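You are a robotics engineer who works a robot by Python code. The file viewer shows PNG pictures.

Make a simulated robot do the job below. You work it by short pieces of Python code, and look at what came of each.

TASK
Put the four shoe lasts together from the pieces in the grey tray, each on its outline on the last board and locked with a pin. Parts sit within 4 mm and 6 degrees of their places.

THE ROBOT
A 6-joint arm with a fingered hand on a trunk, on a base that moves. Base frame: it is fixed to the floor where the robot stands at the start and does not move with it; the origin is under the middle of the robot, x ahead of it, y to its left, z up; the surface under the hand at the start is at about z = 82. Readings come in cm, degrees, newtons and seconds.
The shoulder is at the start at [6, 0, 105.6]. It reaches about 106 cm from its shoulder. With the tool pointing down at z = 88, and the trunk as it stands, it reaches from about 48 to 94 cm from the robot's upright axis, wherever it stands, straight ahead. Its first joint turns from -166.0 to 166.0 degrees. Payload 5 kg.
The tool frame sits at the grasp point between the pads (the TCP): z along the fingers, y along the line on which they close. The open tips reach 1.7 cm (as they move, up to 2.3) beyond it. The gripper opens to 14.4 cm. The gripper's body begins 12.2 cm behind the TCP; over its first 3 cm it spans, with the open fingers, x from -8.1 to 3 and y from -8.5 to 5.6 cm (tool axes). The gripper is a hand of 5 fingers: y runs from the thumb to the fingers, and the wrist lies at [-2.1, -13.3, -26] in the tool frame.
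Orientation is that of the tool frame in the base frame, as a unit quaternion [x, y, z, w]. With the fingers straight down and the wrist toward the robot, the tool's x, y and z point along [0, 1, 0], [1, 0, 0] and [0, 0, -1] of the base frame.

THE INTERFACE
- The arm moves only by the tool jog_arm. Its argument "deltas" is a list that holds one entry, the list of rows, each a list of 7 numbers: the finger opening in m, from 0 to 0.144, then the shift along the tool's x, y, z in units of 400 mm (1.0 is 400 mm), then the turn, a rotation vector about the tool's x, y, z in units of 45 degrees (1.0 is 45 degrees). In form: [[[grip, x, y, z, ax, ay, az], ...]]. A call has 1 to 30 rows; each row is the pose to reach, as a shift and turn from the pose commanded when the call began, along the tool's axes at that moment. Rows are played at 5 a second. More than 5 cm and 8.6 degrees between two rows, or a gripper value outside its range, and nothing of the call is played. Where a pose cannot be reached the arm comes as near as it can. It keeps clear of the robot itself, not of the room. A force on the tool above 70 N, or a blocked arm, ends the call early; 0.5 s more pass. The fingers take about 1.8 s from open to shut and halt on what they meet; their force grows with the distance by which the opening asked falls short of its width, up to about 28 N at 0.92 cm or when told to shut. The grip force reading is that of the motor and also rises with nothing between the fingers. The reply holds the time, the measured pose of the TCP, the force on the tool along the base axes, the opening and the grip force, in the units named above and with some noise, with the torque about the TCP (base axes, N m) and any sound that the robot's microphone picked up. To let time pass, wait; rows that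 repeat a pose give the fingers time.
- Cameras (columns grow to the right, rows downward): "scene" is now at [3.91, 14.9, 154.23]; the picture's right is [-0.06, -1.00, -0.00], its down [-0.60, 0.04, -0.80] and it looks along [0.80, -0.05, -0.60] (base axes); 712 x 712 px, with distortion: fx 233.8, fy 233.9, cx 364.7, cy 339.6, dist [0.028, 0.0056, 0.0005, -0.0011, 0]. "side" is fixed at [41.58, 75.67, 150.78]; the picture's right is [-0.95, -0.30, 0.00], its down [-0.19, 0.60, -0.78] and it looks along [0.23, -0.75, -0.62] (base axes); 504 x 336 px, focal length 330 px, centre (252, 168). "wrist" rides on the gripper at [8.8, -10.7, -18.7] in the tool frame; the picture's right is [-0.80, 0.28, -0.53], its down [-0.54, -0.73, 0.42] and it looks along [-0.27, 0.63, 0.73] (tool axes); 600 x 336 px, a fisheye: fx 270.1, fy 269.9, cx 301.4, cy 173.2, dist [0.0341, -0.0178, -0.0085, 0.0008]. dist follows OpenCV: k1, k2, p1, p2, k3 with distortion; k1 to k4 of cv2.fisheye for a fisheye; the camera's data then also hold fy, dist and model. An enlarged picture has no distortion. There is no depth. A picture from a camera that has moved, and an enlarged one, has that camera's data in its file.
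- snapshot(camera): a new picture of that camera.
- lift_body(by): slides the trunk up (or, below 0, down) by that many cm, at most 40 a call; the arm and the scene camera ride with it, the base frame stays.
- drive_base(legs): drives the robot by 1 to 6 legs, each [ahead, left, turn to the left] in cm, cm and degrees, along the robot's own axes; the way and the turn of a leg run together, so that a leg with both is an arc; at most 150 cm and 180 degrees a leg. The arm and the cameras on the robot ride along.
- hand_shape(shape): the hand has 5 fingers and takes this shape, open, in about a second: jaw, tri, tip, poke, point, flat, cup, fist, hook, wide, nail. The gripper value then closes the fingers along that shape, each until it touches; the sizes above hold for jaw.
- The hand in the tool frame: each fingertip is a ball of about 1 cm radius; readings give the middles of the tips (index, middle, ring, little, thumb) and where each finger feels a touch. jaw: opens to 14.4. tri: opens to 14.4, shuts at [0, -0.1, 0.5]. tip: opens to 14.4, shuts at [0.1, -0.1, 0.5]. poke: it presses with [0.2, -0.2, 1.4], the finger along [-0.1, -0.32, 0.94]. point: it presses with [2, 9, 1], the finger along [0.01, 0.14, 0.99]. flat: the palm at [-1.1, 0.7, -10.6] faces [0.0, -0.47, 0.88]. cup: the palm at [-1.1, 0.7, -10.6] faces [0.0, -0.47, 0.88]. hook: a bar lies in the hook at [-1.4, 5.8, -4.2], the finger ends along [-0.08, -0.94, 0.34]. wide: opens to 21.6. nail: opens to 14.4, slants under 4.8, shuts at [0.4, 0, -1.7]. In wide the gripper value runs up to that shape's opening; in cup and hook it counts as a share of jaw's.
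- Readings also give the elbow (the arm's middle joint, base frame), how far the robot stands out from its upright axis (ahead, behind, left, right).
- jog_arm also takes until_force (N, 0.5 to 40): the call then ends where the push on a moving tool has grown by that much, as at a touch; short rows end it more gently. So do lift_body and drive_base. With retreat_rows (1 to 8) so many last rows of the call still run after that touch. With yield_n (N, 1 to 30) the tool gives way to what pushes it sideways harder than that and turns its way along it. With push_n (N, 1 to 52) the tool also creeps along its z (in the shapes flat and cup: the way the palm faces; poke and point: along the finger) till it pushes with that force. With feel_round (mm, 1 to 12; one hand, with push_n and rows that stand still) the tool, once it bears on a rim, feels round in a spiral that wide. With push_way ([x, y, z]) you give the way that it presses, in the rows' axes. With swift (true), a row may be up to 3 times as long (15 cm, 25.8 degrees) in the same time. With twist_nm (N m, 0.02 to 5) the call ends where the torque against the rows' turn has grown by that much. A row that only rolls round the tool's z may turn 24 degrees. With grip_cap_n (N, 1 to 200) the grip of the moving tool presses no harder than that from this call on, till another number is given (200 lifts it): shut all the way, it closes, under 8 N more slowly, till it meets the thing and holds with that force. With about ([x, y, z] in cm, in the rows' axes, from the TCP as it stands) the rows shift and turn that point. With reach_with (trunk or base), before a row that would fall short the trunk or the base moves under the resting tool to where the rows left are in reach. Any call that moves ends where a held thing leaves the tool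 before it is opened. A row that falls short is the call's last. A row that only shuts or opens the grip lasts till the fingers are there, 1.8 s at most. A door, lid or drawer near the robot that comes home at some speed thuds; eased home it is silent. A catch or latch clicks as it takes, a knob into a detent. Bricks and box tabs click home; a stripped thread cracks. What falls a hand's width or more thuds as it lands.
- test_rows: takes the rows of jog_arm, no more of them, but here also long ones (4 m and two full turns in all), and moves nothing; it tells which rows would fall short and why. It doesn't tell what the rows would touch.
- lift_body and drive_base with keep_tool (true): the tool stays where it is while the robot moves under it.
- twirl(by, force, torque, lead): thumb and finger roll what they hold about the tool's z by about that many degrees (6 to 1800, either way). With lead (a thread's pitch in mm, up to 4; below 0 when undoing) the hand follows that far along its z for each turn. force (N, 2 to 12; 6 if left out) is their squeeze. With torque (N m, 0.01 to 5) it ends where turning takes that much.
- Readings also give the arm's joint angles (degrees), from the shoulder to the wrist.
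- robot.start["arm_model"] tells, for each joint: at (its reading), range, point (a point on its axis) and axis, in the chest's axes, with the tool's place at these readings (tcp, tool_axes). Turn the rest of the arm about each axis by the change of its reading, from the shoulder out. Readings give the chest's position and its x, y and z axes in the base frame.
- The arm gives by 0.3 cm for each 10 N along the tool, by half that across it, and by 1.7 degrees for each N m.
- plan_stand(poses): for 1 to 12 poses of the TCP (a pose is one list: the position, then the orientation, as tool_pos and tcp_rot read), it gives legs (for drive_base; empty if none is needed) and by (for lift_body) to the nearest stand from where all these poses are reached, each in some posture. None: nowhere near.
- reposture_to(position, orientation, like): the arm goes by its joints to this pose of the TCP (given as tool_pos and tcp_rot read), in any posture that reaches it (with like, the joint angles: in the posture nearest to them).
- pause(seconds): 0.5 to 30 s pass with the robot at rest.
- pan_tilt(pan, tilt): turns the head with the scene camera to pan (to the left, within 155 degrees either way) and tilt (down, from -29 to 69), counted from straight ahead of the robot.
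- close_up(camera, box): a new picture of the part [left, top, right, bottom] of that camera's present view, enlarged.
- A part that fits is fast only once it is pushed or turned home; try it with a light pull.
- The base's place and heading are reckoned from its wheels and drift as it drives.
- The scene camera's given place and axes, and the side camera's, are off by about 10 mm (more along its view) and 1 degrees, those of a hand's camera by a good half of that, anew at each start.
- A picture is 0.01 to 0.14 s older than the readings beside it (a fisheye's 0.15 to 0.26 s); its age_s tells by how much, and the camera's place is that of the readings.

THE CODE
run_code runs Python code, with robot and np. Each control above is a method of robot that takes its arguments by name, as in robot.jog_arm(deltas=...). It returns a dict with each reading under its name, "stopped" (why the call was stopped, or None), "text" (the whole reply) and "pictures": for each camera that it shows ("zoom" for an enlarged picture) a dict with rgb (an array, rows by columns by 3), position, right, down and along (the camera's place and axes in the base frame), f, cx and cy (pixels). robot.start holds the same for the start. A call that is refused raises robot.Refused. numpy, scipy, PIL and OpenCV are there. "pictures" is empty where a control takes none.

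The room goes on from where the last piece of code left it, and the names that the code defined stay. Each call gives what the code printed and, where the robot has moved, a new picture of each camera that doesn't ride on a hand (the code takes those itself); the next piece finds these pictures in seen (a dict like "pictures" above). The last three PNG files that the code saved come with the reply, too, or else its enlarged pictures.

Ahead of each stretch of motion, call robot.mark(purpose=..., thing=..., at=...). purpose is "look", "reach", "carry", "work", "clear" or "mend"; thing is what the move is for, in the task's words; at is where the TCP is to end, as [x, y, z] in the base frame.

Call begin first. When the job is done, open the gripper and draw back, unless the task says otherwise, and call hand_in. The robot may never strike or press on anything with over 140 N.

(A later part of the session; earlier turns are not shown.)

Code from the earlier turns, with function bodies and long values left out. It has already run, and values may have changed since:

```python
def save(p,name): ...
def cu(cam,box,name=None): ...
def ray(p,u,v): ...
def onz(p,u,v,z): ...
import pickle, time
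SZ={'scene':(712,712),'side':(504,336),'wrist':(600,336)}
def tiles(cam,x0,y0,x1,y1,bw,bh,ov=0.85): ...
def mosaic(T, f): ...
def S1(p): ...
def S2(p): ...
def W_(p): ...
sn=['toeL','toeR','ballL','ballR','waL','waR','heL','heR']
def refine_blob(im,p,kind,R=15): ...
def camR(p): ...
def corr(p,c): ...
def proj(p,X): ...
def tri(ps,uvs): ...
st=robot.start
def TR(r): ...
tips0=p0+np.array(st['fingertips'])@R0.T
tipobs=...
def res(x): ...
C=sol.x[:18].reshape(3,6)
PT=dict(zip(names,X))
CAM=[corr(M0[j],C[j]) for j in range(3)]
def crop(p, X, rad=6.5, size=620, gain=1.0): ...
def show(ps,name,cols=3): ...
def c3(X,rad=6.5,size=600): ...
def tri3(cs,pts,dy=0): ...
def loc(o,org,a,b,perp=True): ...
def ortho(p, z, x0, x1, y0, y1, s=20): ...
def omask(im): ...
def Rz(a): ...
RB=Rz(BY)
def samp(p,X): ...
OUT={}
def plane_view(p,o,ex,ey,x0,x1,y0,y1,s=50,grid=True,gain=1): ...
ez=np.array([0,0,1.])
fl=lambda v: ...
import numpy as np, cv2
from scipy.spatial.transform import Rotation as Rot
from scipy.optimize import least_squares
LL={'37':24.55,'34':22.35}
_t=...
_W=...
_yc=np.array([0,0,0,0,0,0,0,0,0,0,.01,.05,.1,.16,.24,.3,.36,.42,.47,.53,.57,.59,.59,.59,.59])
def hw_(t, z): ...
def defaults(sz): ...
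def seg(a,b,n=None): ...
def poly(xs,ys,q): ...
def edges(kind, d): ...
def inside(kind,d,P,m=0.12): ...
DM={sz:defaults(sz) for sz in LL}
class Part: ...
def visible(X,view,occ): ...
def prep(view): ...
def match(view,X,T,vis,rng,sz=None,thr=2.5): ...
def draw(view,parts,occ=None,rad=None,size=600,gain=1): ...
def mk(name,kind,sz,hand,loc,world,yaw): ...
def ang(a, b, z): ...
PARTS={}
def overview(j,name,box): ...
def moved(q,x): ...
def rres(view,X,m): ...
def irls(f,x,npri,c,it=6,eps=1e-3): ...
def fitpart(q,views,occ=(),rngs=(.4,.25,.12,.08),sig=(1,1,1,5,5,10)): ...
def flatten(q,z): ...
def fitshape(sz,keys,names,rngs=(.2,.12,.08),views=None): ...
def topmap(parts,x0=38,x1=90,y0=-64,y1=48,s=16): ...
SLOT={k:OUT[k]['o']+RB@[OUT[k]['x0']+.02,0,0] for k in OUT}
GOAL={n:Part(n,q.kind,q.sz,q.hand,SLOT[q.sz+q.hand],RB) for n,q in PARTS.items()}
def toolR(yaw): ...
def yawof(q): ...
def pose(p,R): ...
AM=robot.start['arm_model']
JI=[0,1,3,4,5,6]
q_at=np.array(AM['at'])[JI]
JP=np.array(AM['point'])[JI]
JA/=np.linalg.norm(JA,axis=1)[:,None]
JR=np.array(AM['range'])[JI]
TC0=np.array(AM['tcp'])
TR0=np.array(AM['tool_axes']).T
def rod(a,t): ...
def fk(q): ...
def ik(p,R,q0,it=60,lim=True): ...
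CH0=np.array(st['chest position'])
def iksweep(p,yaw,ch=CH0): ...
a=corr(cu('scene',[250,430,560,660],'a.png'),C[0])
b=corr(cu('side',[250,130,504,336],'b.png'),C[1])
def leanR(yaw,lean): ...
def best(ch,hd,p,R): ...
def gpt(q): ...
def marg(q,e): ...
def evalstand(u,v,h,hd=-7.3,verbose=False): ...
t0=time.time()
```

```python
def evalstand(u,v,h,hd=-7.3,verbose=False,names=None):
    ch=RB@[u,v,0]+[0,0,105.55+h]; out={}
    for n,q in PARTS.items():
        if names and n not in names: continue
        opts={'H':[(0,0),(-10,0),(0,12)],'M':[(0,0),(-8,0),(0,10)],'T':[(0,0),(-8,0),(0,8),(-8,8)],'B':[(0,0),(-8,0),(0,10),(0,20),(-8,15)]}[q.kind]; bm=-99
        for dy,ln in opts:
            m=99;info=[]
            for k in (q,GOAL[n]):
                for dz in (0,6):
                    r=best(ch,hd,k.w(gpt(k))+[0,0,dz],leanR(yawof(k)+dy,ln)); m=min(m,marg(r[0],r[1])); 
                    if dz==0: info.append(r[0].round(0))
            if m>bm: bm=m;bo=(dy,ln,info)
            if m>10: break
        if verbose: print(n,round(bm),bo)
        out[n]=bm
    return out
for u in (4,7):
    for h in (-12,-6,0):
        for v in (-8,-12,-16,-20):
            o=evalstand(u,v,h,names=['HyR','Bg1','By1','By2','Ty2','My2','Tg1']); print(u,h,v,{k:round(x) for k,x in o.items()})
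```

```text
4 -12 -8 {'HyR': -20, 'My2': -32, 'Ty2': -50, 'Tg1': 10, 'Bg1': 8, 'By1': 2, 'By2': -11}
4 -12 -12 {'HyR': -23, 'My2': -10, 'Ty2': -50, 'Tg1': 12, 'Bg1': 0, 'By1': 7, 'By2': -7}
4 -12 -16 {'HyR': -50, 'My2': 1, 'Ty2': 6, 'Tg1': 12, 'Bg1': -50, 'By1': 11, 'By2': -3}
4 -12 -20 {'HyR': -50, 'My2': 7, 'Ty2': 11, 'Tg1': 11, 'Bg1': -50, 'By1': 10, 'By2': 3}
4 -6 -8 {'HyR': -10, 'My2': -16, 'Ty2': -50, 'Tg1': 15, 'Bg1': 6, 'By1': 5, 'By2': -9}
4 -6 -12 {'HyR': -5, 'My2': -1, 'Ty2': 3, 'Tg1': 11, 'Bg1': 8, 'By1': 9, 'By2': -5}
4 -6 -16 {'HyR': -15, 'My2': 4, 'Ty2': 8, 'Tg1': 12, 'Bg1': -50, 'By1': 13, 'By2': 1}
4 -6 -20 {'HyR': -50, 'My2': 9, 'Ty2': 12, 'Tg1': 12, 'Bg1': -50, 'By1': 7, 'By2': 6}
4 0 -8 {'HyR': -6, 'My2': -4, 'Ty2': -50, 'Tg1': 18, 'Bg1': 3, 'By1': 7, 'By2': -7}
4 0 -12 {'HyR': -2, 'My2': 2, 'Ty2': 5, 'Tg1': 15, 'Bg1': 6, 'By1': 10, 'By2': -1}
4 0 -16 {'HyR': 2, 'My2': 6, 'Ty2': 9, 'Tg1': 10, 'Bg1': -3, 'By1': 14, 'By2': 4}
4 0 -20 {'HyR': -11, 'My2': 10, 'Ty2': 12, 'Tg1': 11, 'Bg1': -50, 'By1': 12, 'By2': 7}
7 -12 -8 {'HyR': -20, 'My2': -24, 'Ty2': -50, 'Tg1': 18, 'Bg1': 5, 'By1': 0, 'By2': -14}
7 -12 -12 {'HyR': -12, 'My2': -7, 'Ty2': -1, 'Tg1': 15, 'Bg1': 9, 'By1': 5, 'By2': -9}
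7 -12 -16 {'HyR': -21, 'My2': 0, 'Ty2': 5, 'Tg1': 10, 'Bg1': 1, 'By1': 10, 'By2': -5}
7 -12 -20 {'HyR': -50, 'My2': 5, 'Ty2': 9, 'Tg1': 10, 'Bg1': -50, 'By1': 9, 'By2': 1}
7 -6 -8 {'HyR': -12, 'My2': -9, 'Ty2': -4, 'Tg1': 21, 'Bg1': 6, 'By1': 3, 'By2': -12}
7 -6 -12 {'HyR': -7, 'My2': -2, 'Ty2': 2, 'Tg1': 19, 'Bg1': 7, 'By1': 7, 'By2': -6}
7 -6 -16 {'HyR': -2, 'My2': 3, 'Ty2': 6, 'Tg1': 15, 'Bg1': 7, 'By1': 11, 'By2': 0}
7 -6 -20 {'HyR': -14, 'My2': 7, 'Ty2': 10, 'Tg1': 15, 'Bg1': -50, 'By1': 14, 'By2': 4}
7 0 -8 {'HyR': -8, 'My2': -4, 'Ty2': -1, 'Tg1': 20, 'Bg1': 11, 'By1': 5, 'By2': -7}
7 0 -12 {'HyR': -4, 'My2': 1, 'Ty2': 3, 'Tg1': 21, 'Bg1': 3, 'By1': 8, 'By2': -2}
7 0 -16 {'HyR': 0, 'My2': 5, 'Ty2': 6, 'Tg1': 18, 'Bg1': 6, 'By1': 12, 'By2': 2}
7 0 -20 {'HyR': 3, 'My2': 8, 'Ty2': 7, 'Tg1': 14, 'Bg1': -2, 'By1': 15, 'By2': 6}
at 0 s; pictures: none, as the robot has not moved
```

```python
from scipy.interpolate import splprep, splev, CubicSpline
class Static:
    kind='S'
    def __init__(s,name,sz,P,T): s.name=name;s.sz=sz;s.P=P;s.T=T;s.p=np.zeros(3);s.R=np.eye(3)
    def E(s): return s.P
    def Tn(s): return s.T
    def w(s,P): return np.asarray(P)
    def cen(s): return s.P.mean(0)
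STAT={}
for k in OUT:
    s=LL[k[:2]]/24.55; mir=1 if k[1:]=='4R' or k[2]=='R' else -1
    t=np.r_[0,.008,_t[1:-1],.992,1]; W=np.interp(t,_t,_W); W[1]=.95; W[-2]=.95; yc=np.interp(t,_t,_yc)*mir
    P=np.r_[np.c_[t*24.55,yc+W],np.c_[t*24.55,yc-W][::-1][1:]]*s
    tck,u=splprep(P.T,s=0,per=True); u=np.linspace(0,1,121)[:-1]; P=np.c_[np.array(splev(u,tck)).T,np.zeros(120)]@RB.T+SLOT[k]; T=np.c_[np.array(splev(u,tck,der=1)).T,np.zeros(120)]@RB.T; T/=np.linalg.norm(T,axis=1)[:,None]
    N=np.cross(T,ez); off=np.full((3,120),np.nan)
    for j,v in enumerate(CAM):
        m=match(v,P,T,np.ones(120,bool),.25,k[:2]); i=m['i']
        r0=((proj(v,P[i])-m['m'])*m['n']).sum(1); r1=((proj(v,P[i]+N[i]*.1)-m['m'])*m['n']).sum(1); off[j,i]=-r0/(r1-r0)*.1
    o=np.nanmedian(off,0); sd=np.nanstd(off,0); ds=np.min([np.linalg.norm((P-PT['s'+k+n])[:,:2],axis=1) for n in sn],0)
    ok=np.isfinite(o)&(sd<.04)&(ds>.7)&(np.isfinite(off).sum(0)>=2)
    STAT[k]=Static(k,k[:2],(P+N*np.nan_to_num(o)[:,None])[ok],T[ok]); print(k,ok.sum(),np.nanmean(o).round(3),np.nanmedian(sd).round(3))
CORR={'scene':C[0].copy(),'side':C[1].copy(),'wrist':C[2].copy()}
WB=dict(R=np.eye(3),t=np.zeros(3),s=1.0)      # world = s*R*base + t
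def b2w(p,R=None): 
    q=WB['s']*WB['R']@np.asarray(p,float)+WB['t']; return q if R is None else (q,WB['R']@R)
def w2b(p,R=None):
    q=WB['R'].T@(np.asarray(p,float)-WB['t'])/WB['s']; return q if R is None else (q,WB['R'].T@R)
def cam_w(p,cam):
    q=corr(p,CORR[cam])
    if cam!='side':
        q['position'],R=b2w(q['position'],np.c_[q['right'],q['down'],q['along']]); q['right'],q['down'],q['along']=R.T
    return q
def rawproj(p,X):
    d=(X-p['position'])@np.c_[p['right'],p['down'],p['along']]
    if p.get('model')=='fisheye':
        r=np.hypot(d[:,0],d[:,1]); th=np.arctan2(r,d[:,2]); k=p['dist']; td=th*(1+k[0]*th**2+k[1]*th**4+k[2]*th**6+k[3]*th**8); xy=d[:,:2]*(td/(r+1e-9))[:,None]
    else:
        xy=d[:,:2]/d[:,2:]
        if 'dist' in p: r2=(xy**2).sum(1,keepdims=True); xy=xy*(1+p['dist'][0]*r2+p['dist'][1]*r2**2)
    return xy*p['f']+[p['cx'],p['cy']]
def look(cam,X,rad,res=None):
    raw=robot.snapshot(camera=cam)['pictures'][cam]; P=cam_w(raw,cam); X=np.asarray(X,float)
    a=X-P['position']; d=np.linalg.norm(a); a/=d; r=np.cross(a,ez); r/=np.linalg.norm(r); dn=np.cross(a,r)
    g=np.linspace(-1,1,9); G=np.array([X+rad*(u*r+v*dn) for u in g for v in g if u*u+v*v<1.3]); uv=rawproj(P,G); Wd,H=SZ[cam]
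    x0,y0=np.maximum(uv.min(0),0); x1,y1=np.minimum(uv.max(0),[Wd,H]); bw,bh={'scene':(100,100),'side':(84,56),'wrist':(130,130)}[cam]
    if cam=='wrist': x0=max(x0,20); x1=min(x1,580)
    if x1-x0<bw: x0=np.clip((x0+x1-bw)/2,0,Wd-bw); x1=x0+bw
    if y1-y0<bh: y0=np.clip((y0+y1-bh)/2,0,H-bh); y1=y0+bh
    T=tiles(cam,x0,y0,x1,y1,bw,bh,.95)
    f={'scene':1800,'side':2000,'wrist':1100}[cam]; size=int(min(2*rad/d*f,1600)); f=size/2*d/rad
    acc=np.zeros((size,size,3),np.float32); wt=np.zeros((size,size),np.float32); K2=np.array([[f,0,size/2],[0,f,size/2],[0,0,1]]); Rv=np.array([r,dn,a])@np.c_[P['right'],P['down'],P['along']]
    for t in T:
        h,w=t['rgb'].shape[:2]; K1=np.array([[t['f'],0,t['cx']-.5],[0,t['f'],t['cy']-.5],[0,0,1]]); K2b=K2.copy(); K2b[:2,2]-=.5; Hh=K2b@Rv@np.linalg.inv(K1)
        ww=np.outer(np.minimum(np.arange(h)+1,h-np.arange(h)),np.minimum(np.arange(w)+1,w-np.arange(w))).astype(np.float32)**2
        wi=cv2.warpPerspective(ww,Hh,(size,size)); acc+=cv2.warpPerspective(t['rgb'].astype(np.float32),Hh,(size,size),flags=cv2.INTER_CUBIC,borderMode=cv2.BORDER_REPLICATE)*wi[...,None]; wt+=wi
    im=acc/np.maximum(wt,1e-6)[...,None]
    if cam=='wrist': im*=1.3
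    v=dict(cam=cam,rgb=np.clip(im,0,255).astype(np.uint8),position=P['position'],right=r,down=dn,along=a,f=f,cx=size/2,cy=size/2,Rv=Rv,aim=X,raw={k:raw[k] for k in ('position','right','down','along')})
    return v
def vmove(v,x):   # rigid motion of the camera about its aim point
    dR=Rot.from_rotvec(np.radians(x[3:6])).as_matrix(); q=dict(v); q['position']=v['aim']+x[:3]+dR@(v['position']-v['aim'])
    for k in ('right','down','along'): q[k]=dR@v[k]
    return q
def solve(views,free,fixed,occ,rngs=(.5,.3,.15,.08),vsig=(.3,.3,.3,.3,.3,.3),fsig=None,skip=()):
    for v in views: prep(v)
    nv=len(views); x=np.zeros(6*(nv+len(free))); fsig=fsig or [(1,1,1,5,5,10)]*len(free)
    vs_=vsig if isinstance(vsig,list) else [vsig]*nv; sig=np.concatenate([np.array(s,float) for s in vs_+list(fsig)])
    objs=list(free)+list(fixed); EP=[o.E() for o in objs]; ET=[o.Tn() for o in objs]; fn={o.name for o in objs}
    def un(x): return [vmove(v,x[6*j:6*j+6]) for j,v in enumerate(views)],[moved(o,x[6*(nv+i):6*(nv+i)+6]) for i,o in enumerate(free)]+list(fixed)
    for rg in rngs:
        V,O=un(x); oc=[o for o in O if o.kind!='S']+[o for o in occ if o.name not in fn]; ms=[]
        for j,v in enumerate(V):
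            for i,o in enumerate(O):
                if (v['cam'],o.name) in skip: continue
                X=o.w(EP[i]); uv=proj(v,X); inb=(uv>0).all(1)&(uv<v['rgb'].shape[0]).all(1)&((X-v['position'])@v['along']>3)
                if inb.sum()<5: continue
                m=match(v,X,ET[i]@o.R.T,inb&visible(X,v,oc),rg,o.sz)
                if len(m['i'])>=5: ms.append((j,i,m))
        def f(x):
            V,O=un(x); XX=[o.w(e) for o,e in zip(O,EP)]
            return np.concatenate([rres(V[j],XX[i],m)/(.03 if V[j]['cam']=='wrist' else .05) for j,i,m in ms]+[x/sig])
        x,r,A=irls(f,x,len(x),max(rg/4,.02)/.04,it=5)
    V,O=un(x); sd=np.sqrt(np.diag(np.linalg.inv(A))); XX=[o.w(e) for o,e in zip(O,EP)]; info=[]
    for j,i,m in ms:
        rr=np.abs(rres(V[j],XX[i],m)); 
        if i<len(free) : info.append('%s:%s n%d med%.3f in%.0f%%'%(V[j]['cam'],O[i].name,len(rr),np.median(rr),100*(rr<.03).mean()))
    for j in range(nv):
        rr=[np.abs(rres(V[j],XX[i],m)) for jj,i,m in ms if jj==j and i>=len(free)]
        rr=np.concatenate(rr) if rr else np.array([9.]); info.append('%s:fixed n%d med%.3f d=%s'%(V[j]['cam'],len(rr),np.median(rr),x[6*j:6*j+6].round(2)))
    for i in range(len(free)): O[i].sd=sd[6*(nv+i):6*(nv+i)+6]
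    return V,O[:len(free)],info
def overlay(v,objs,X=None,rad=None,size=700,marks=()):
    X=v['aim'] if X is None else X; c=crop(v,X,rad or v['cx']/v['f']*np.linalg.norm(v['aim']-v['position']),size); im=c['rgb'].copy(); oc=[o for o in objs if o.kind!='S']
    for o in objs:
        P=o.w(o.E()); P=P[visible(P,v,oc)&((P-v['position'])@v['along']>3)]
        for u in proj(c,P):
            if abs(u).max()<3000: cv2.circle(im,(int(u[0]*8),int(u[1]*8)),10,(255,0,0),-1,cv2.LINE_AA,3)
    for P,r in marks:
        u=proj(c,P); cv2.circle(im,(int(u[0]),int(u[1])),int(r*c['f']/np.linalg.norm(P-c['position'])),(0,255,255),1,cv2.LINE_AA)
    return im
t0=time.time(); Xa=np.array([60,-14,84.])
vs=[look(c,Xa,18) for c in ('wrist','scene','side')]; print(time.time()-t0)
V,O,info=solve(vs,[PARTS['Ty2']],[p for p in PARTS.values() if p.name!='Ty2']+list(STAT.values()),[],rngs=(.3,.15,.08)); print('\n'.join(info),O[0].desc(),O[0].sd.round(3),time.time()-t0)
HE=[V[0]]
show([overlay(v,list(PARTS.values())+list(STAT.values()),size=600) for v in V],'a.png')
```

```text
34L 100 0.015 0.007
34R 101 0.012 0.007
37L 96 0.04 0.012
37R 84 0.035 0.013
21.41070532798767
wrist:Ty2 n85 med0.004 in96%
scene:Ty2 n90 med0.006 in87%
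side:Ty2 n83 med0.008 in98%
wrist:fixed n473 med0.006 d=[ 0.   -0.01 -0.05  0.07 -0.07  0.03]
scene:fixed n352 med0.003 d=[-0.01  0.   -0.01 -0.02 -0.07  0.02]
side:fixed n671 med0.005 d=[ 0.01 -0.01 -0.02 -0.03 -0.01 -0.01] Ty2 T37R c=[49.41 -6.37 84.13] ypr=[-2.42e+01  1.00e-02 -8.00e-02] [0.009 0.011 0.016 0.182 0.152 0.12 ] 23.469258069992065
at 0 s; pictures: a.png
```

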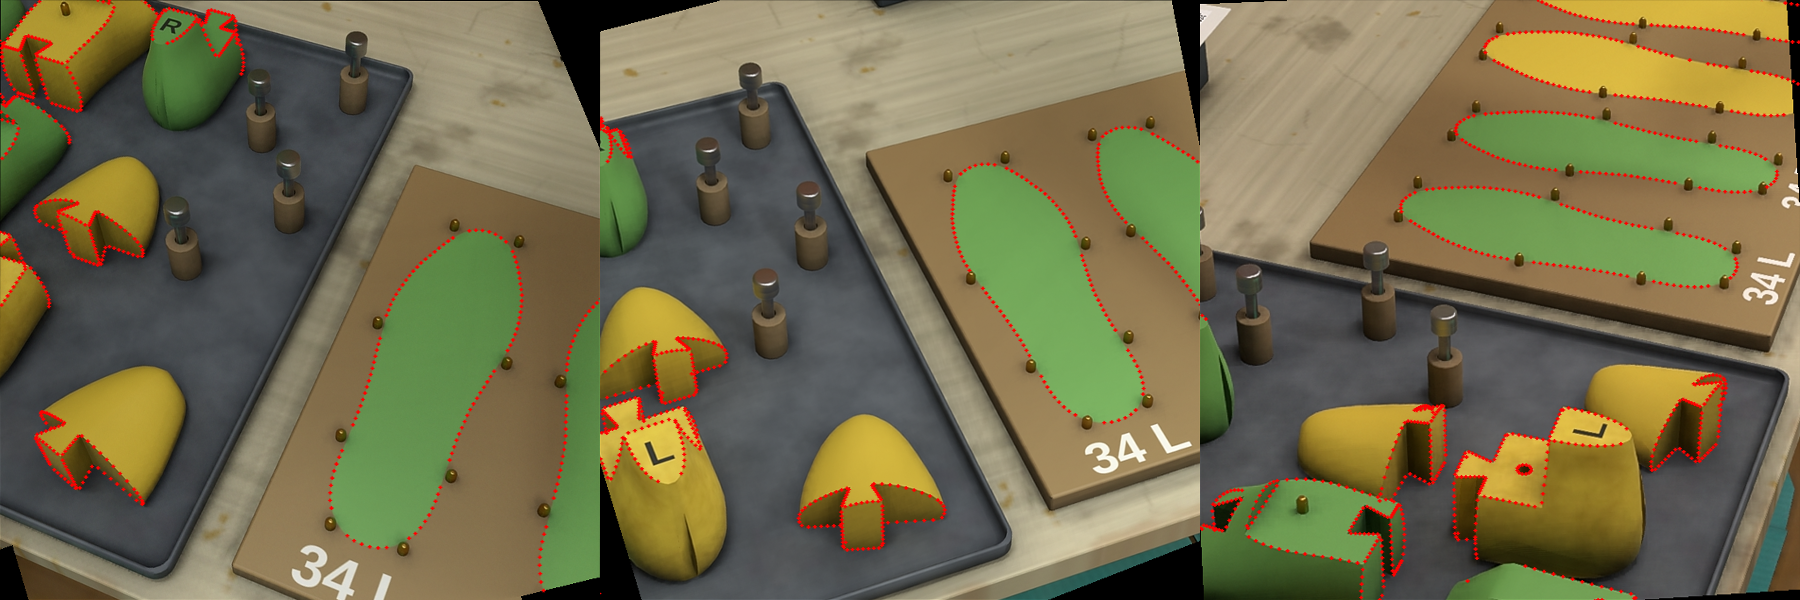

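```python
ST=dict(cmd=TR(st),grip=14.4,last=st)
TIPS=[]
def upd(r,cmd=None):
    ST['last']=r
    if cmd is not None: ST['cmd']=cmd
    if r.get('stopped'): ST['cmd']=TR(r)
    TIPS.append((r['shape'],r['opening'],r['grasp_force'],np.array(r['fingertips'])))
def brief(r):
    p,R=b2w(*TR(r)); pc,Rc=b2w(*ST['cmd'])
    print('t%.1f'%r['t'],'W',p.round(2),'dcmd',(p-pc).round(2),np.degrees(Rot.from_matrix(R@Rc.T).as_rotvec()).round(2),'F',r['force'],'M',r['moment'],'open',r['opening'],'gf',r['grasp_force'],'q',np.round(r['joint angles']).astype(int).tolist(),'stop',r['stopped'],{k:r[k] for k in r if 'sound' in k or 'touch' in k or 'feel' in k})
def path(wps,vmax=4.4,acc=1.4,vend=.5,blend=4.):
    # wps: (p,R,grip) in world; first point is the commanded pose
    p0,R0=b2w(*ST['cmd']); K=[np.r_[p0,0,0,0,ST['grip']]]
    for p,R,g in wps: K.append(np.r_[p,np.degrees(Rot.from_matrix(R0.T@R).as_rotvec()),K[-1][6] if g is None else g])
    K=np.array(K); met=lambda d:np.maximum(np.linalg.norm(d[...,:3],axis=-1),np.linalg.norm(d[...,3:6],axis=-1)*4.4/7.8)
    pts=[K[0]]
    for i in range(1,len(K)-1):
        a,b,c=K[i-1],K[i],K[i+1]; la,lc=met(b-a),met(c-b); ra=min(blend,la*(.5 if i>1 else .6))/max(la,1e-6); rc=min(blend,lc*(.5 if i<len(K)-2 else .6))/max(lc,1e-6)
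        A=b+(a-b)*ra; Cc=b+(c-b)*rc
        for u in np.linspace(0,1,12): pts.append((1-u)**2*A+2*u*(1-u)*b+u*u*Cc)
    pts.append(K[-1]); pts=np.array(pts); s=np.r_[0,np.cumsum(met(np.diff(pts,axis=0))+1e-9)]; L=s[-1]
    n=1
    while True:
        k=np.arange(n); v=np.minimum(np.minimum(acc*(k+.6),vend+acc*.8*(n-1-k)),vmax)
        if v.sum()>=L: break
        n+=1
    ss=np.cumsum(v)*L/v.sum(); Q=np.stack([np.interp(ss,s,pts[:,j]) for j in range(7)],1)
    return [(q[:3],R0@Rot.from_rotvec(np.radians(q[3:6])).as_matrix(),q[6]) for q in Q]
def mkrows(ps):
    p0,R0=ST['cmd']; rows=[]
    for p,R,g in ps:
        p,R=w2b(p,R); rows.append([float(np.clip(g,0,14.4))/100]+[float(v) for v in R0.T@(p-p0)/40]+[float(v) for v in np.degrees(Rot.from_matrix(R0.T@R).as_rotvec())/45])
    return rows
def play(ps,quiet=False,**kw):
    for i in range(0,len(ps),30):
        c=ps[i:i+30]; r=robot.jog_arm(deltas=[mkrows(c)],**kw); ST['grip']=c[-1][2]; upd(r,w2b(c[-1][0],c[-1][1]))
        if r['stopped']: break
    if not quiet: brief(r)
    return r
def test(ps): 
    k=max(1,int(np.ceil(len(ps)/30))); return robot.test_rows(deltas=[mkrows(ps[::-1][::k][::-1])])['text']
def mark(purpose,thing,p): robot.mark(purpose=purpose,thing=thing,at=[round(float(v),1) for v in w2b(p)])
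def nm(q): return {'H':'heel','M':'middle','T':'toe','B':'instep'}[q.kind]+' piece of shoe last %s %s'%(q.sz,q.hand)
def heelgrasp(q,tz=1.1):
    s=DM[q.sz]['s']; return q.w([2.72*s,0,DM[q.sz]['hs']+1.55+tz]),toolR(yawof(q)-90)
q=PARTS['HyL']; pg,Rg=heelgrasp(q)
mark('reach',nm(q),pg)
r=robot.hand_shape(shape='tri'); upd(r); print(r['text'])
ps=path([(pg+[0,0,6],Rg,7.0)]); print(len(ps),test(ps))
```

```text
t: 0.9
tool_pos: [41.55, -30.08, 110.43]
tcp_rot: [0.707, 0.707, 0.001, 0.0]
force: [-0.4, -0.1, 0.5]
moment: [0.0, -0.02, -0.01]
opening: 14.36
grasp_force: 0.0
shape: tri
fingertips: [[1.28, 8.12, 0.54], [-1.36, 8.15, 0.65], [-3.76, -0.95, -7.5], [-5.12, -1.3, -8.03], [0.05, -8.32, 0.32]]
joint angles: [55.3, -9.4, 0.0, 111.4, 15.4, 70.4, -87.7]
elbow: [5.08, 1.48, 141.16]
trunk travel left (down, up): [-46.5, 12.5]
robot x, y, heading: [-0.36, 0.09, 0.0]
stands out: [52.3, 31.9, 31.9, 38.9]
chest position: [-0.07, 0.03, 105.56]
chest axes: [[1.0, 0.0, -0.0002], [0.0, 1.0, 0.0003], [0.0002, -0.0003, 1.0]]
head pan, tilt: [-3.7, 36.9]
13 every row is in reach
fingertips at the last pose, as now bent (base frame): [[59.4, 4.9, 95.0], [59.3, 2.3, 94.9], [50.0, 0.7, 103.1], [49.6, -0.8, 103.6], [43.0, 4.9, 95.2]]
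at 1 s; pictures: scene, side
```

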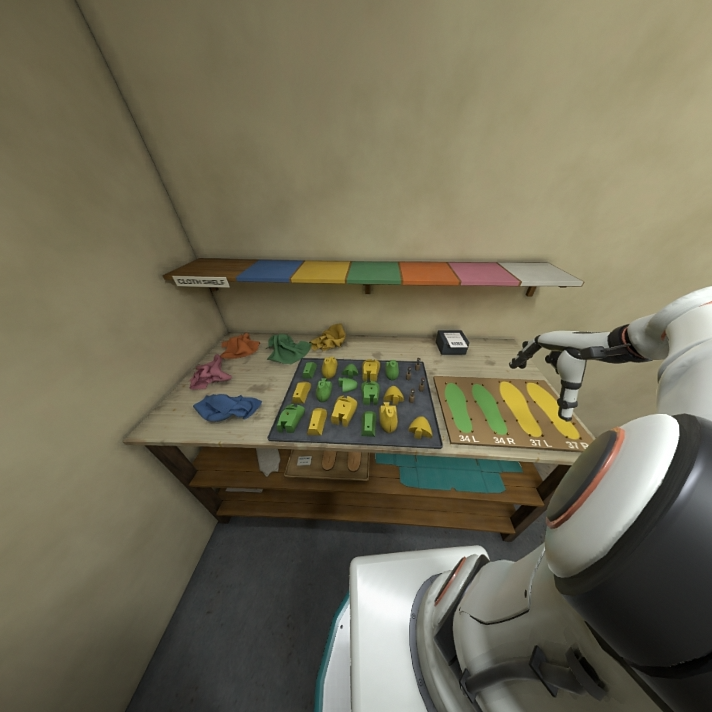

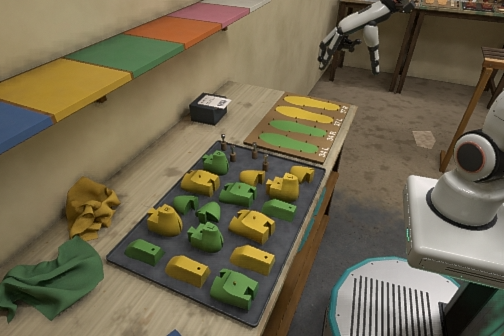

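```python
def jpath(ps,q0=None):
    r=ST['last']; ch=np.array(r['chest position']); Rc=np.array(r['chest axes']).T; q=np.array(r['joint angles'])[JI] if q0 is None else q0; out=[]
    for p,R,g in ps:
        p,R=w2b(p,R); q,e,sv=ik(Rc.T@(p-ch),Rc.T@R,q,lim=False); out.append(np.r_[q,e,sv])
    return np.array(out)
def jsum(J): return 'end %s min %s max %s maxstep %.0f err %.2f sv %.1f'%(J[-1,:6].round(0),J[:,:6].min(0).round(0),J[:,:6].max(0).round(0),np.abs(np.diff(J[:,:6],axis=0)).max() if len(J)>1 else 0,J[:,6].max(),J[:,7].min())
for ln in (0,-10):
  print('lean',ln); wp=[]; save_cmd=ST['cmd']; q0=None
  for n in ['HyL','HyR','HgR','HgL']:
    for k in (PARTS[n],GOAL[n]):
        p,R=heelgrasp(k); R=Rot.from_rotvec(-np.radians(ln)*k.R[:,1]).as_matrix()@R
        ps=path([(p+[0,0,9],R,7),(p,R,7)]); J=jpath(ps,q0); q0=J[-1,:6]; print(n,jsum(J)); ST['cmd']=(p+[0,0,9],R)
  ST['cmd']=save_cmd
```

```text
lean 0
HyL end [ -6.  -7. 141. -36.  13.  37.] min [ -6. -22. 112. -36.  13. -87.] max [ 54.  -7. 141.  16.  69.  37.] maxstep 17 err 0.01 sv 2.5
HyL end [ 58.  20. 106.  36.  45. -97.] min [ -4. -17. 104. -20.  29. -97.] max [ 58.  20. 135.  36.  53.  11.] maxstep 16 err 0.01 sv 4.9
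HyR end [-23.  40.  76. -43.  41.  42.] min [-23.   1.  74. -43.  29. -87.] max [ 57.  40. 117.  26.  54.  42.] maxstep 11 err 0.00 sv 5.9
HyR end [ 65.  33.  86.  28.  56. -99.] min [-23.   4.  72. -39.  30. -99.] max [ 65.  34. 113.  28.  63.  31.] maxstep 11 err 0.00 sv 6.0
HgR end [  2.  27.  97. -16.  22.   9.] min [  2.  11.  82. -16.  22. -92.] max [ 64.  28. 105.  24.  65.   9.] maxstep 9 err 0.00 sv 4.8
HgR end [ 49.   9. 121.  43.  36. -93.] min [  2.   1.  93. -15.  30. -93.] max [ 49.  21. 121.  43.  44.   1.] maxstep 10 err 0.00 sv 6.2
HgL end [-30.  25. 101. -54.  36.  63.] min [-30.  -8.  99. -54.  28. -79.] max [ 48.  25. 127.  27.  46.  63.] maxstep 14 err 0.01 sv 5.1
HgL end [ 36.  -0. 133.  45.  25. -80.] min [-30. -11.  98. -47.  25. -80.] max [ 36.  18. 133.  45.  46.  48.] maxstep 15 err 0.01 sv 4.8
lean -10
HyL end [ -4.  -2. 132. -17.  27.  10.] min [ -4. -18. 112. -17.  27. -87.] max [ 54.  -2. 132.  15.  70.  10.] maxstep 12 err 0.01 sv 5.4
HyL end [ 54.  23.  99.  16.  50. -79.] min [ -3. -10.  96. -17.  43. -79.] max [ 54.  23. 126.  16.  60.   0.] maxstep 10 err 0.00 sv 7.8
HyR end [-21.  46.  63. -32.  56.  22.] min [-21.   7.  59. -33.  46. -75.] max [ 53.  46. 107.   8.  66.  22.] maxstep 8 err 0.00 sv 7.2
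HyR end [ 61.  36.  78.  11.  61. -85.] min [-21.  10.  57. -33.  46. -85.] max [ 61.  42. 104.  11.  70.  15.] maxstep 7 err 0.00 sv 7.0
HgR end [  2.  33.  86. -15.  40.  -2.] min [  2.  17.  73. -16.  40. -83.] max [61. 33. 95.  6. 72. -2.] maxstep 6 err 0.00 sv 9.1
HgR end [ 45.  13. 114.  18.  41. -70.] min [  3.   6.  81. -17.  41. -70.] max [ 45.  27. 114.  18.  52.  -7.] maxstep 7 err 0.00 sv 8.6
HgL end [-27.  29.  92. -36.  45.  39.] min [-27.  -2.  89. -36.  43. -64.] max [ 45.  29. 118.   8.  55.  39.] maxstep 9 err 0.00 sv 8.4
HgL end [ 33.   4. 125.  16.  33. -53.] min [-27.  -5.  88. -35.  33. -53.] max [ 33.  23. 125.  16.  57.  29.] maxstep 9 err 0.01 sv 6.8
at 1 s; pictures: none, as the robot has not moved
```

```python
def heelgrasp(q,tz=1.1):
    s=DM[q.sz]['s']; R=Rot.from_rotvec(np.radians(6)*q.R[:,1]).as_matrix()@toolR(yawof(q)-90)
    return q.w([2.75*s,0,DM[q.sz]['hs']+1.8])-R[:,2]*tz,R
q=PARTS['HyL']; pg,Rg=heelgrasp(q); print(pg,Rg.round(2))
ps=path([(pg+[0,0,5.5],Rg,6.6)])
r=play(ps); print(r['fingertips'])
def tipsw(r): p,R=b2w(*TR(r)); return p+np.array(r['fingertips'])@R.T
Xa=q.w(q.cen())+[0,0,3]
vs=[look('wrist',Xa,11),look('scene',Xa,12),look('side',Xa,12)]
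V,O,info=solve(vs,[],list(PARTS.values())+list(STAT.values()),[],rngs=(.8,.5,.3,.15,.08),vsig=(.5,.5,.5,.5,.5,.5)); print('\n'.join(info))
tw=tipsw(r)
show([overlay(v,list(PARTS.values()),size=650,marks=[(tw[i],1.) for i in (0,1,4)]) for v in V],'a.png')
```

```text
[51.40186049  4.22667545 89.7825835 ] [[ 0.08  0.99 -0.1 ]
 [ 1.   -0.08  0.01]
 [ 0.   -0.1  -0.99]]
t4.8 W [51.45  4.09 95.25] dcmd [ 0.05 -0.14 -0.03] [-0.16 -0.07 -0.05] F [0.0, -1.2, -1.0] M [0.02, -0.01, 0.0] open 8.0 gf 0.0 q [-5, -9, 0, 132, -19, 32, 10] stop None {}
[[1.27, 6.54, 0.66], [-1.29, 4.34, 0.45], [-3.44, -1.02, -7.91], [-5.03, -1.21, -8.79], [0.04, -4.42, 0.33]]
wrist:fixed n430 med0.007 d=[-0.3  -0.29 -0.14 -0.06  0.01 -0.04]
scene:fixed n480 med0.009 d=[ 0.02 -0.   -0.04  0.03 -0.01  0.01]
side:fixed n492 med0.009 d=[ 0.02 -0.04 -0.05 -0.05 -0.01 -0.02]
at 5 s; pictures: scene, side, a.png
```

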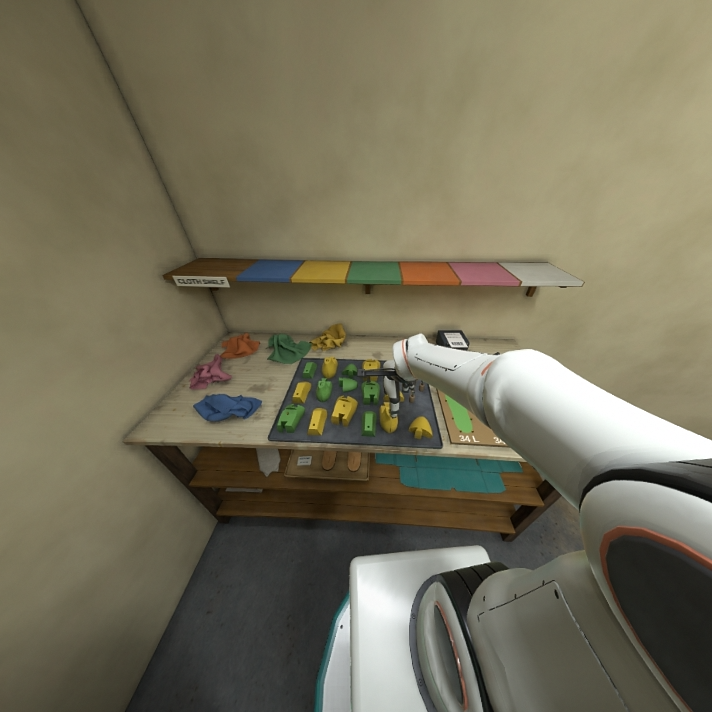

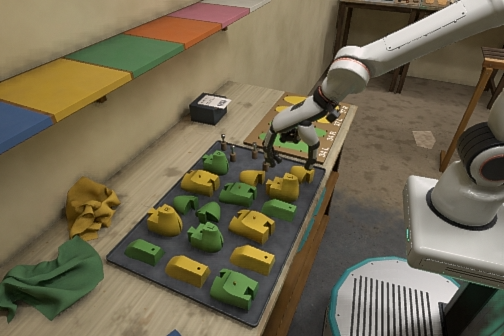

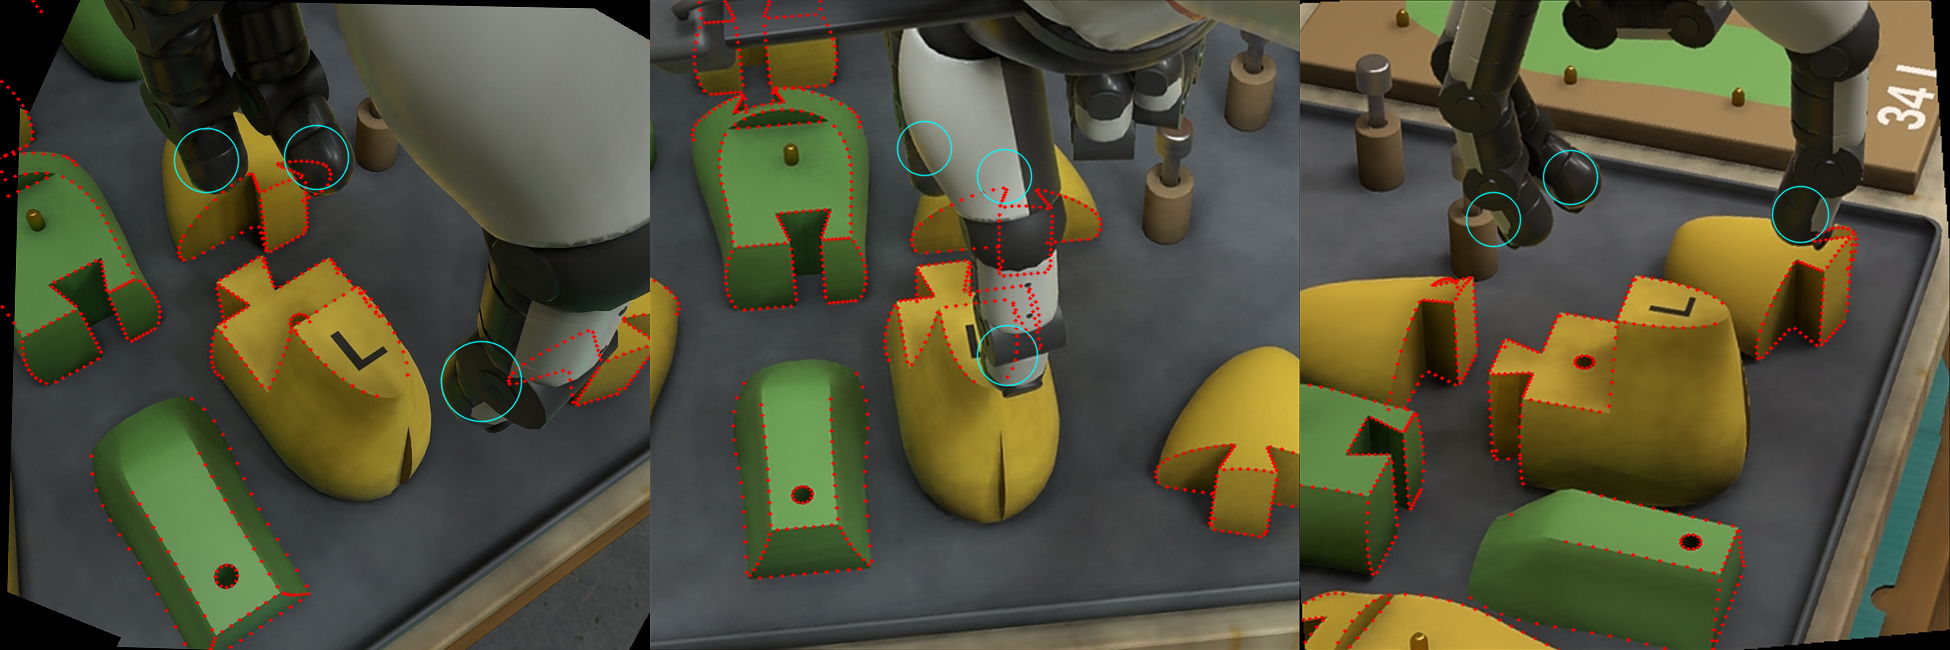

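```python
r=robot.snapshot(camera='side'); print(r['text']); print(r.keys())
vs=[look('wrist',Xa+[0,0,4],9),look('scene',Xa+[0,0,5],8),look('side',Xa+[0,0,5],8)]
V,O,info=solve(vs,[],list(PARTS.values())+list(STAT.values()),[],rngs=(.8,.5,.3,.15,.08),vsig=(.5,.5,.5,.3,.3,.3)); print('\n'.join(info))
rr=r if 'fingertips' in r else ST['last']
tw=tipsw(rr)
show([overlay(v,[],size=650,marks=[(tw[i],1.) for i in (0,1,4)]) for v in V],'a.png')
```

```text
taken
dict_keys(['stopped', 'text', 'taken', 'pictures'])
wrist:fixed n326 med0.007 d=[-0.29 -0.28 -0.15 -0.11  0.01 -0.06]
scene:fixed n253 med0.008 d=[ 0.09 -0.02 -0.13  0.03 -0.06  0.02]
side:fixed n255 med0.008 d=[ 0.02 -0.02 -0.05 -0.07 -0.01 -0.04]
at 5 s; pictures: a.png
```

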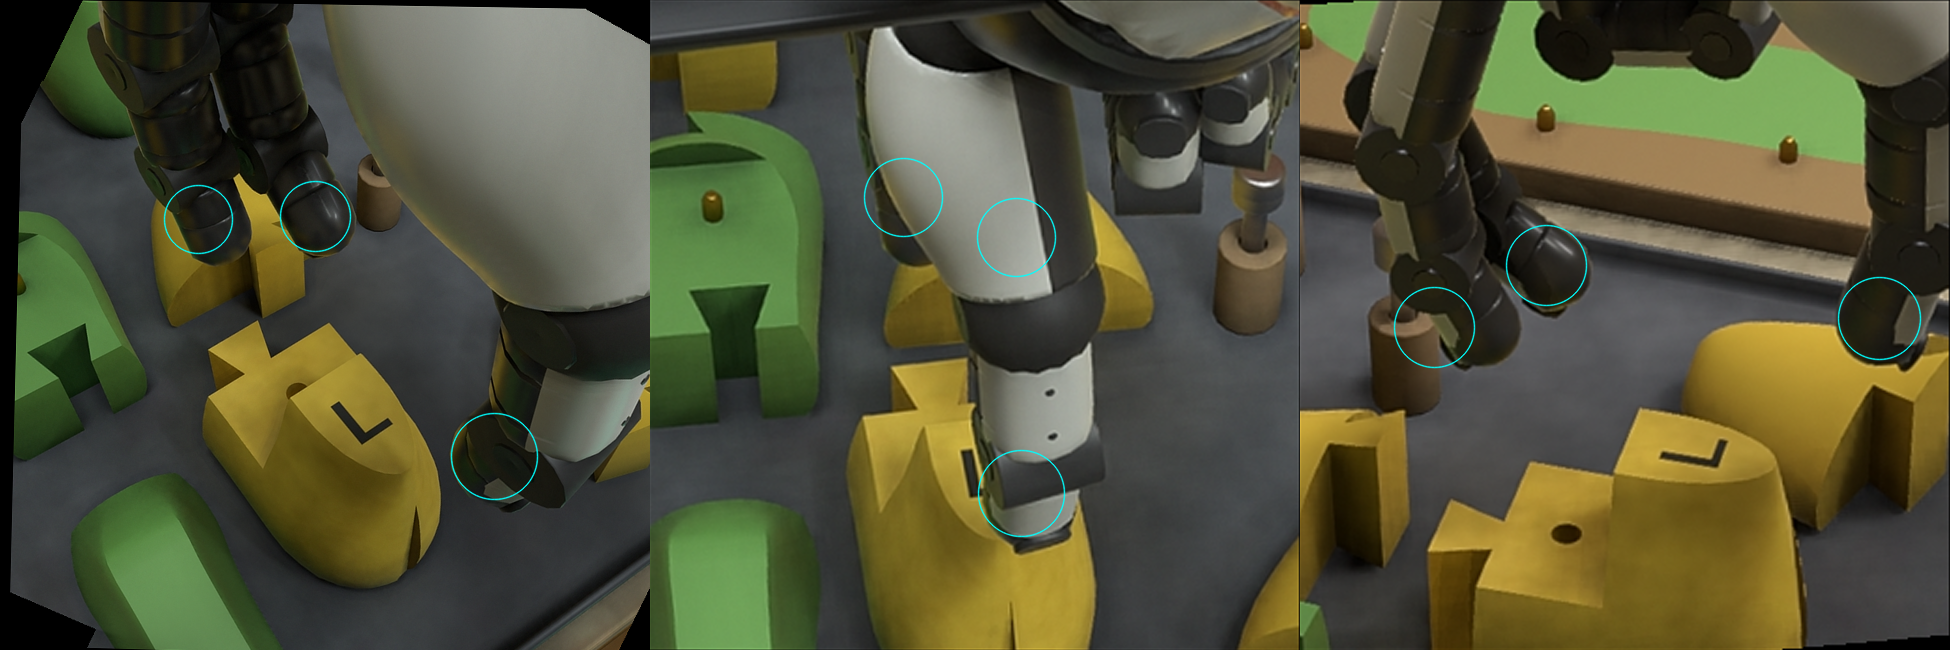

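```python
def truecam(v):  # registered pose of the real camera
    R=np.c_[v['right'],v['down'],v['along']]@v['Rv']; return v['position'],R
HEd=[]; TIPO=[]
def addhe(v,w=1.): p,R=truecam(v); HEd.append(dict(p=p,R=R,raw=v['raw'],aim=v['aim'],w=w,st=ST.get('stand',0)))
addhe(HE[0]); addhe(V[0])
tb=TR(ST['last']); tipsb=tb[0]+np.array(ST['last']['fingertips'])@tb[1].T
for j,i,uv in [(0,4,(495,462)),(0,1,(315,218)),(1,4,(385,505)),(2,4,(580,320)),(2,1,(248,268))]:
    v=V[j]; c=crop(v,v['aim'],v['cx']/v['f']*np.linalg.norm(v['aim']-v['position']),650); TIPO.append((v['position'],ray(c,*uv),tipsb[i],.12))
for j,i,uv in tipobs: TIPO.append((CAM[j]['position'],ray(CAM[j],*uv),tips0[i],.35))
XH=np.r_[CORR['wrist'],0,np.zeros(6)]   # hand-eye(6), scale, then 6 per stand
def unH(x,k):
    y=x[7+6*k:13+6*k]; R=Rot.from_rotvec(np.radians(y[3:])).as_matrix(); s=1+x[6]/100; c=np.array([60,-10,85.]); return dict(R=R,s=s,t=c+y[:3]-s*R@c)
def calib(verbose=True):
    global XH
    ns=ST.get('stand',0)+1
    if len(XH)<7+6*ns: XH=np.r_[XH,XH[-6:]]
    def f(x,parts=False):
        r=[]
        for h in HEd:
            w=unH(x,h['st']); q=corr(h['raw'],x[:6]); p=w['s']*w['R']@q['position']+w['t']; R=w['R']@np.c_[q['right'],q['down'],q['along']]
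            al=h['R'].T@(h['aim']-h['p']); r+=list((p+R@al-h['aim'])/.04*h['w'])+list(np.degrees(Rot.from_matrix(R@h['R'].T).as_rotvec())/.1*h['w'])
        if parts: return np.array(r).reshape(-1,6)
        w=unH(x,0)
        for o,d,tb,sg in TIPO: e=w['s']*w['R']@tb+w['t']-o; r+=list((e-d*(e@d))/sg)
        r+=list(x[:6]/[.4,.4,.6,.5,.5,.5])+[x[6]/.6]+list(x[7:13]/[1,1,1,.1,.1,1])
        for k in range(1,ns): r+=list((x[7+6*k:13+6*k]-x[1+6*k:7+6*k])/[1,1,.1,.1,.1,1])
        return np.array(r)
    XH=least_squares(f,XH,loss='soft_l1',f_scale=2).x; cw=b2w(*ST['cmd']); WB.update(unH(XH,ns-1)); CORR['wrist']=XH[:6].copy()
    if verbose: print('he',XH[:6].round(2),'s%.2f'%XH[6],XH[-6:].round(2),'last res',(f(XH,True)[-1]*[.04,.04,.04,.1,.1,.1]/HEd[-1]['w']).round(2))
calib()
mark('reach',nm(q),pg)
ps=path([(pg,Rg,6.6)],vmax=2); r=play(ps); print(r['fingertips'])
```

```text
he [-0.12  0.89  0.45 -0.52 -0.28  0.27] s-0.53 [-0.04 -0.07 -0.1  -0.19  0.04  0.3 ] last res [ 0.02  0.04  0.02  0.14 -0.09  0.05]
t6.5 W [51.41  4.19 89.76] dcmd [ 0.01 -0.03 -0.02] [ 0.04  0.2  -0.1 ] F [-0.4, -0.5, 0.0] M [-0.02, -0.02, -0.01] open 6.48 gf 0.1 q [-5, -4, 0, 135, -21, 22, 18] stop None {}
[[1.25, 4.35, 0.66], [-1.12, 4.27, 0.59], [-3.51, -0.99, -7.83], [-5.18, -1.23, -8.66], [0.0, -4.44, 0.49]]
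at 7 s; pictures: scene, side
```

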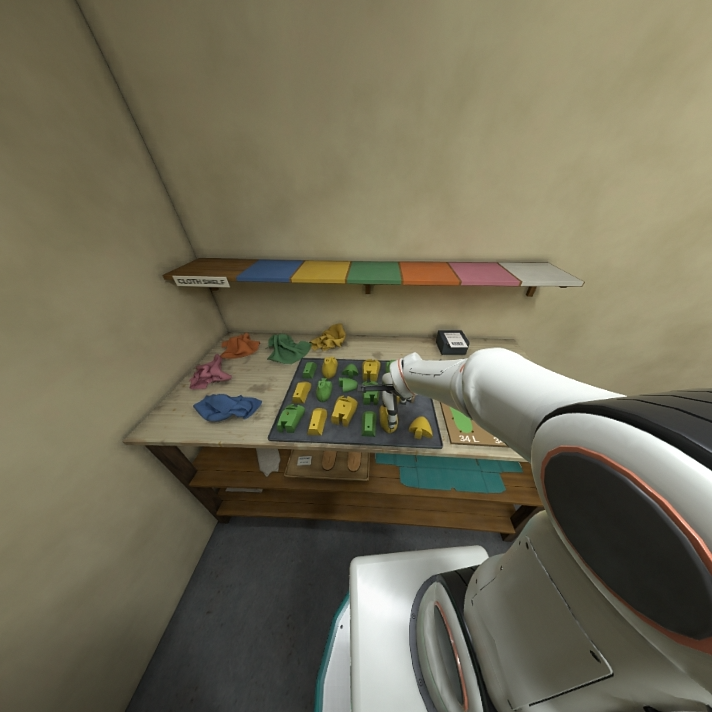

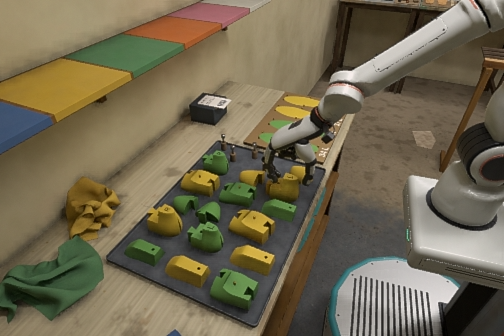

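```python
Xa=q.w(q.cen())+[0,0,2]
vs=[look('wrist',Xa,9),look('scene',Xa,8),look('side',Xa,8)]
V,O,info=solve(vs,[],list(PARTS.values())+list(STAT.values()),[],rngs=(.6,.3,.15,.08),vsig=(.5,.5,.5,.3,.3,.3)); print('\n'.join(info))
tw=tipsw(ST['last']); print(((tw-q.p)@q.R).round(2))
show([overlay(v,[],size=650,marks=[(tw[i],1.) for i in (0,1,4)]) for v in V],'a.png')
```

```text
wrist:fixed n236 med0.010 d=[ 0.04 -0.1   0.21 -0.13  0.13 -0.01]
scene:fixed n204 med0.007 d=[-0.13  0.24  0.44  0.15 -0.07 -0.3 ]
side:fixed n223 med0.009 d=[ 0.03 -0.08 -0.09 -0.09 -0.04 -0.03]
[[ 7.13  1.21  6.11]
 [ 7.05 -1.16  6.18]
 [ 2.73 -3.54 15.12]
 [ 2.58 -5.21 15.97]
 [-1.59 -0.02  7.22]]
at 7 s; pictures: a.png
```

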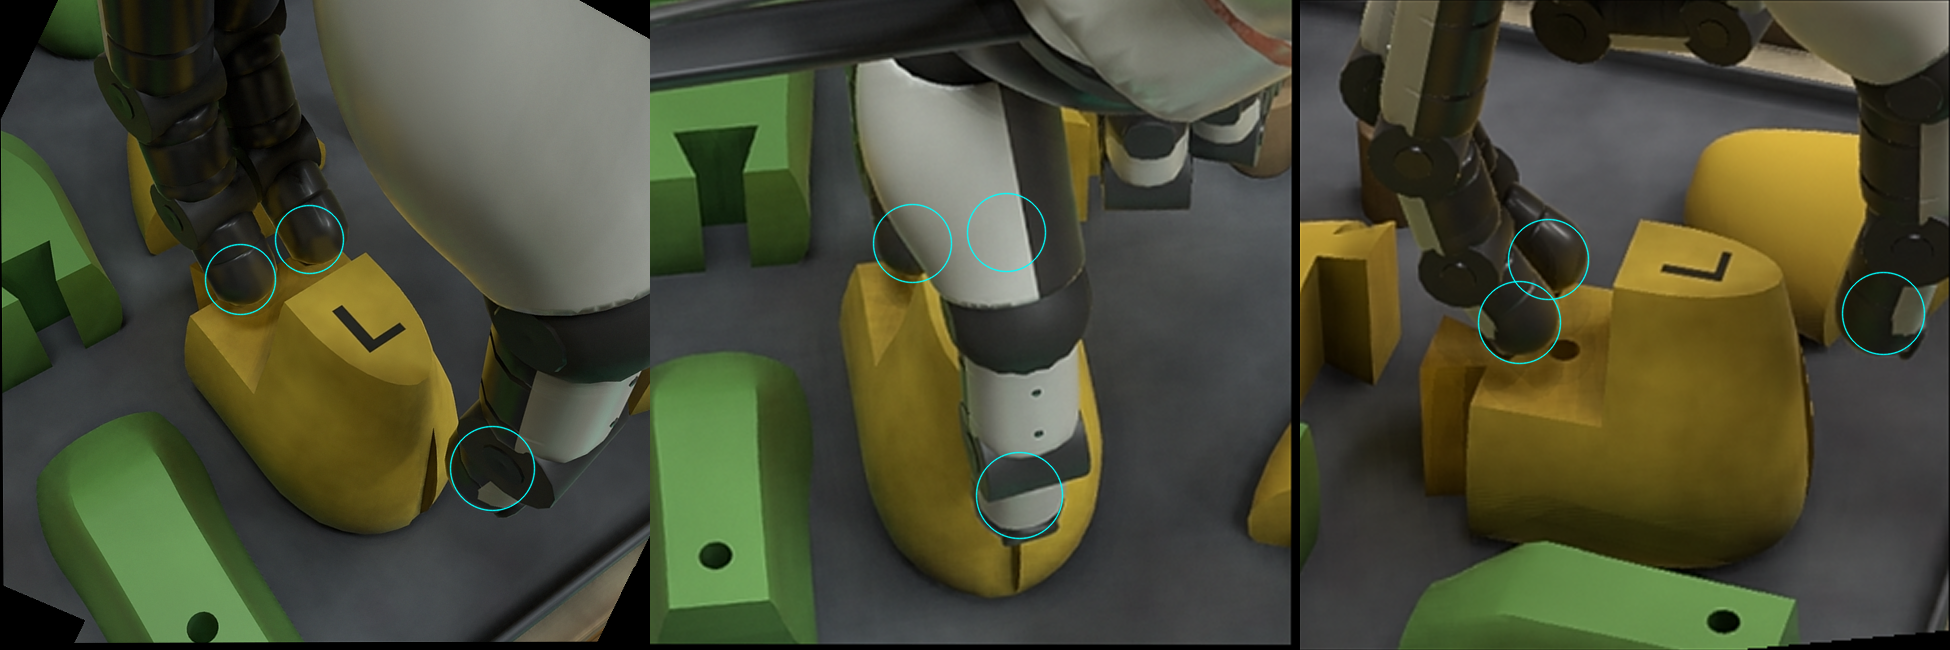

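```python
addhe(V[0]); calib()
def heelgrasp(q,tz=.65):
    s=DM[q.sz]['s']; R=Rot.from_rotvec(np.radians(6)*q.R[:,1]).as_matrix()@toolR(yawof(q)-90)
    return q.w([2.75*s,0,DM[q.sz]['hs']+1.75])-R[:,2]*tz,R
pg,Rg=heelgrasp(q); pc=b2w(ST['cmd'][0])
r=play([((pc+pg)/2,Rg,5.9),(pg,Rg,5.2),(pg,Rg,0)],grip_cap_n=16); print(r['text'])
```

```text
he [-0.07  0.81  0.33 -0.6  -0.24  0.19] s-0.79 [-0.06 -0.05 -0.08 -0.15  0.02  0.29] last res [-0.02  0.05 -0.08  0.07 -0.07  0.01]
t8.5 W [51.39  4.24 89.31] dcmd [0.04 0.01 0.03] [ 0.07  0.01 -0.11] F [-0.3, 0.3, 0.0] M [-0.01, -0.03, -0.02] open 3.93 gf 15.9 q [-5, -4, 0, 136, -21, 21, 19] stop None {'touch': [[1.23, 1.95, 0.62], [-1.19, 1.97, 0.7], None, None, [-0.04, -2.18, 0.52]]}
t: 8.5
tool_pos: [51.46, 4.44, 89.46]
tcp_rot: [0.736, 0.675, -0.034, -0.04]
force: [-0.3, 0.3, 0.0]
moment: [-0.01, -0.03, -0.02]
opening: 3.93
grasp_force: 15.9
shape: tri
fingertips: [[1.26, 2.8, 0.41], [-1.21, 2.82, 0.54], [-3.51, -1.07, -8.16], [-5.15, -1.18, -9.11], [-0.02, -2.94, 0.49]]
touch: [[1.23, 1.95, 0.62], [-1.19, 1.97, 0.7], -, -, [-0.04, -2.18, 0.52]]
joint angles: [-5.1, -3.7, 0.0, 135.6, -21.4, 21.1, 18.7]
elbow: [7.57, 0.28, 141.14]
joints allow a turn about the tool's z of: [0.0, 0.0]
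trunk travel left (down, up): [-46.5, 12.5]
robot x, y, heading: [-0.36, 0.09, 0.0]
stands out: [59.9, 31.9, 31.9, 31.9]
chest position: [0.04, 0.06, 105.61]
chest axes: [[1.0, 0.0, -0.0005], [0.0, 1.0, -0.0005], [0.0005, 0.0005, 1.0]]
head pan, tilt: [-3.7, 36.9]
at 9 s; pictures: scene, side
```

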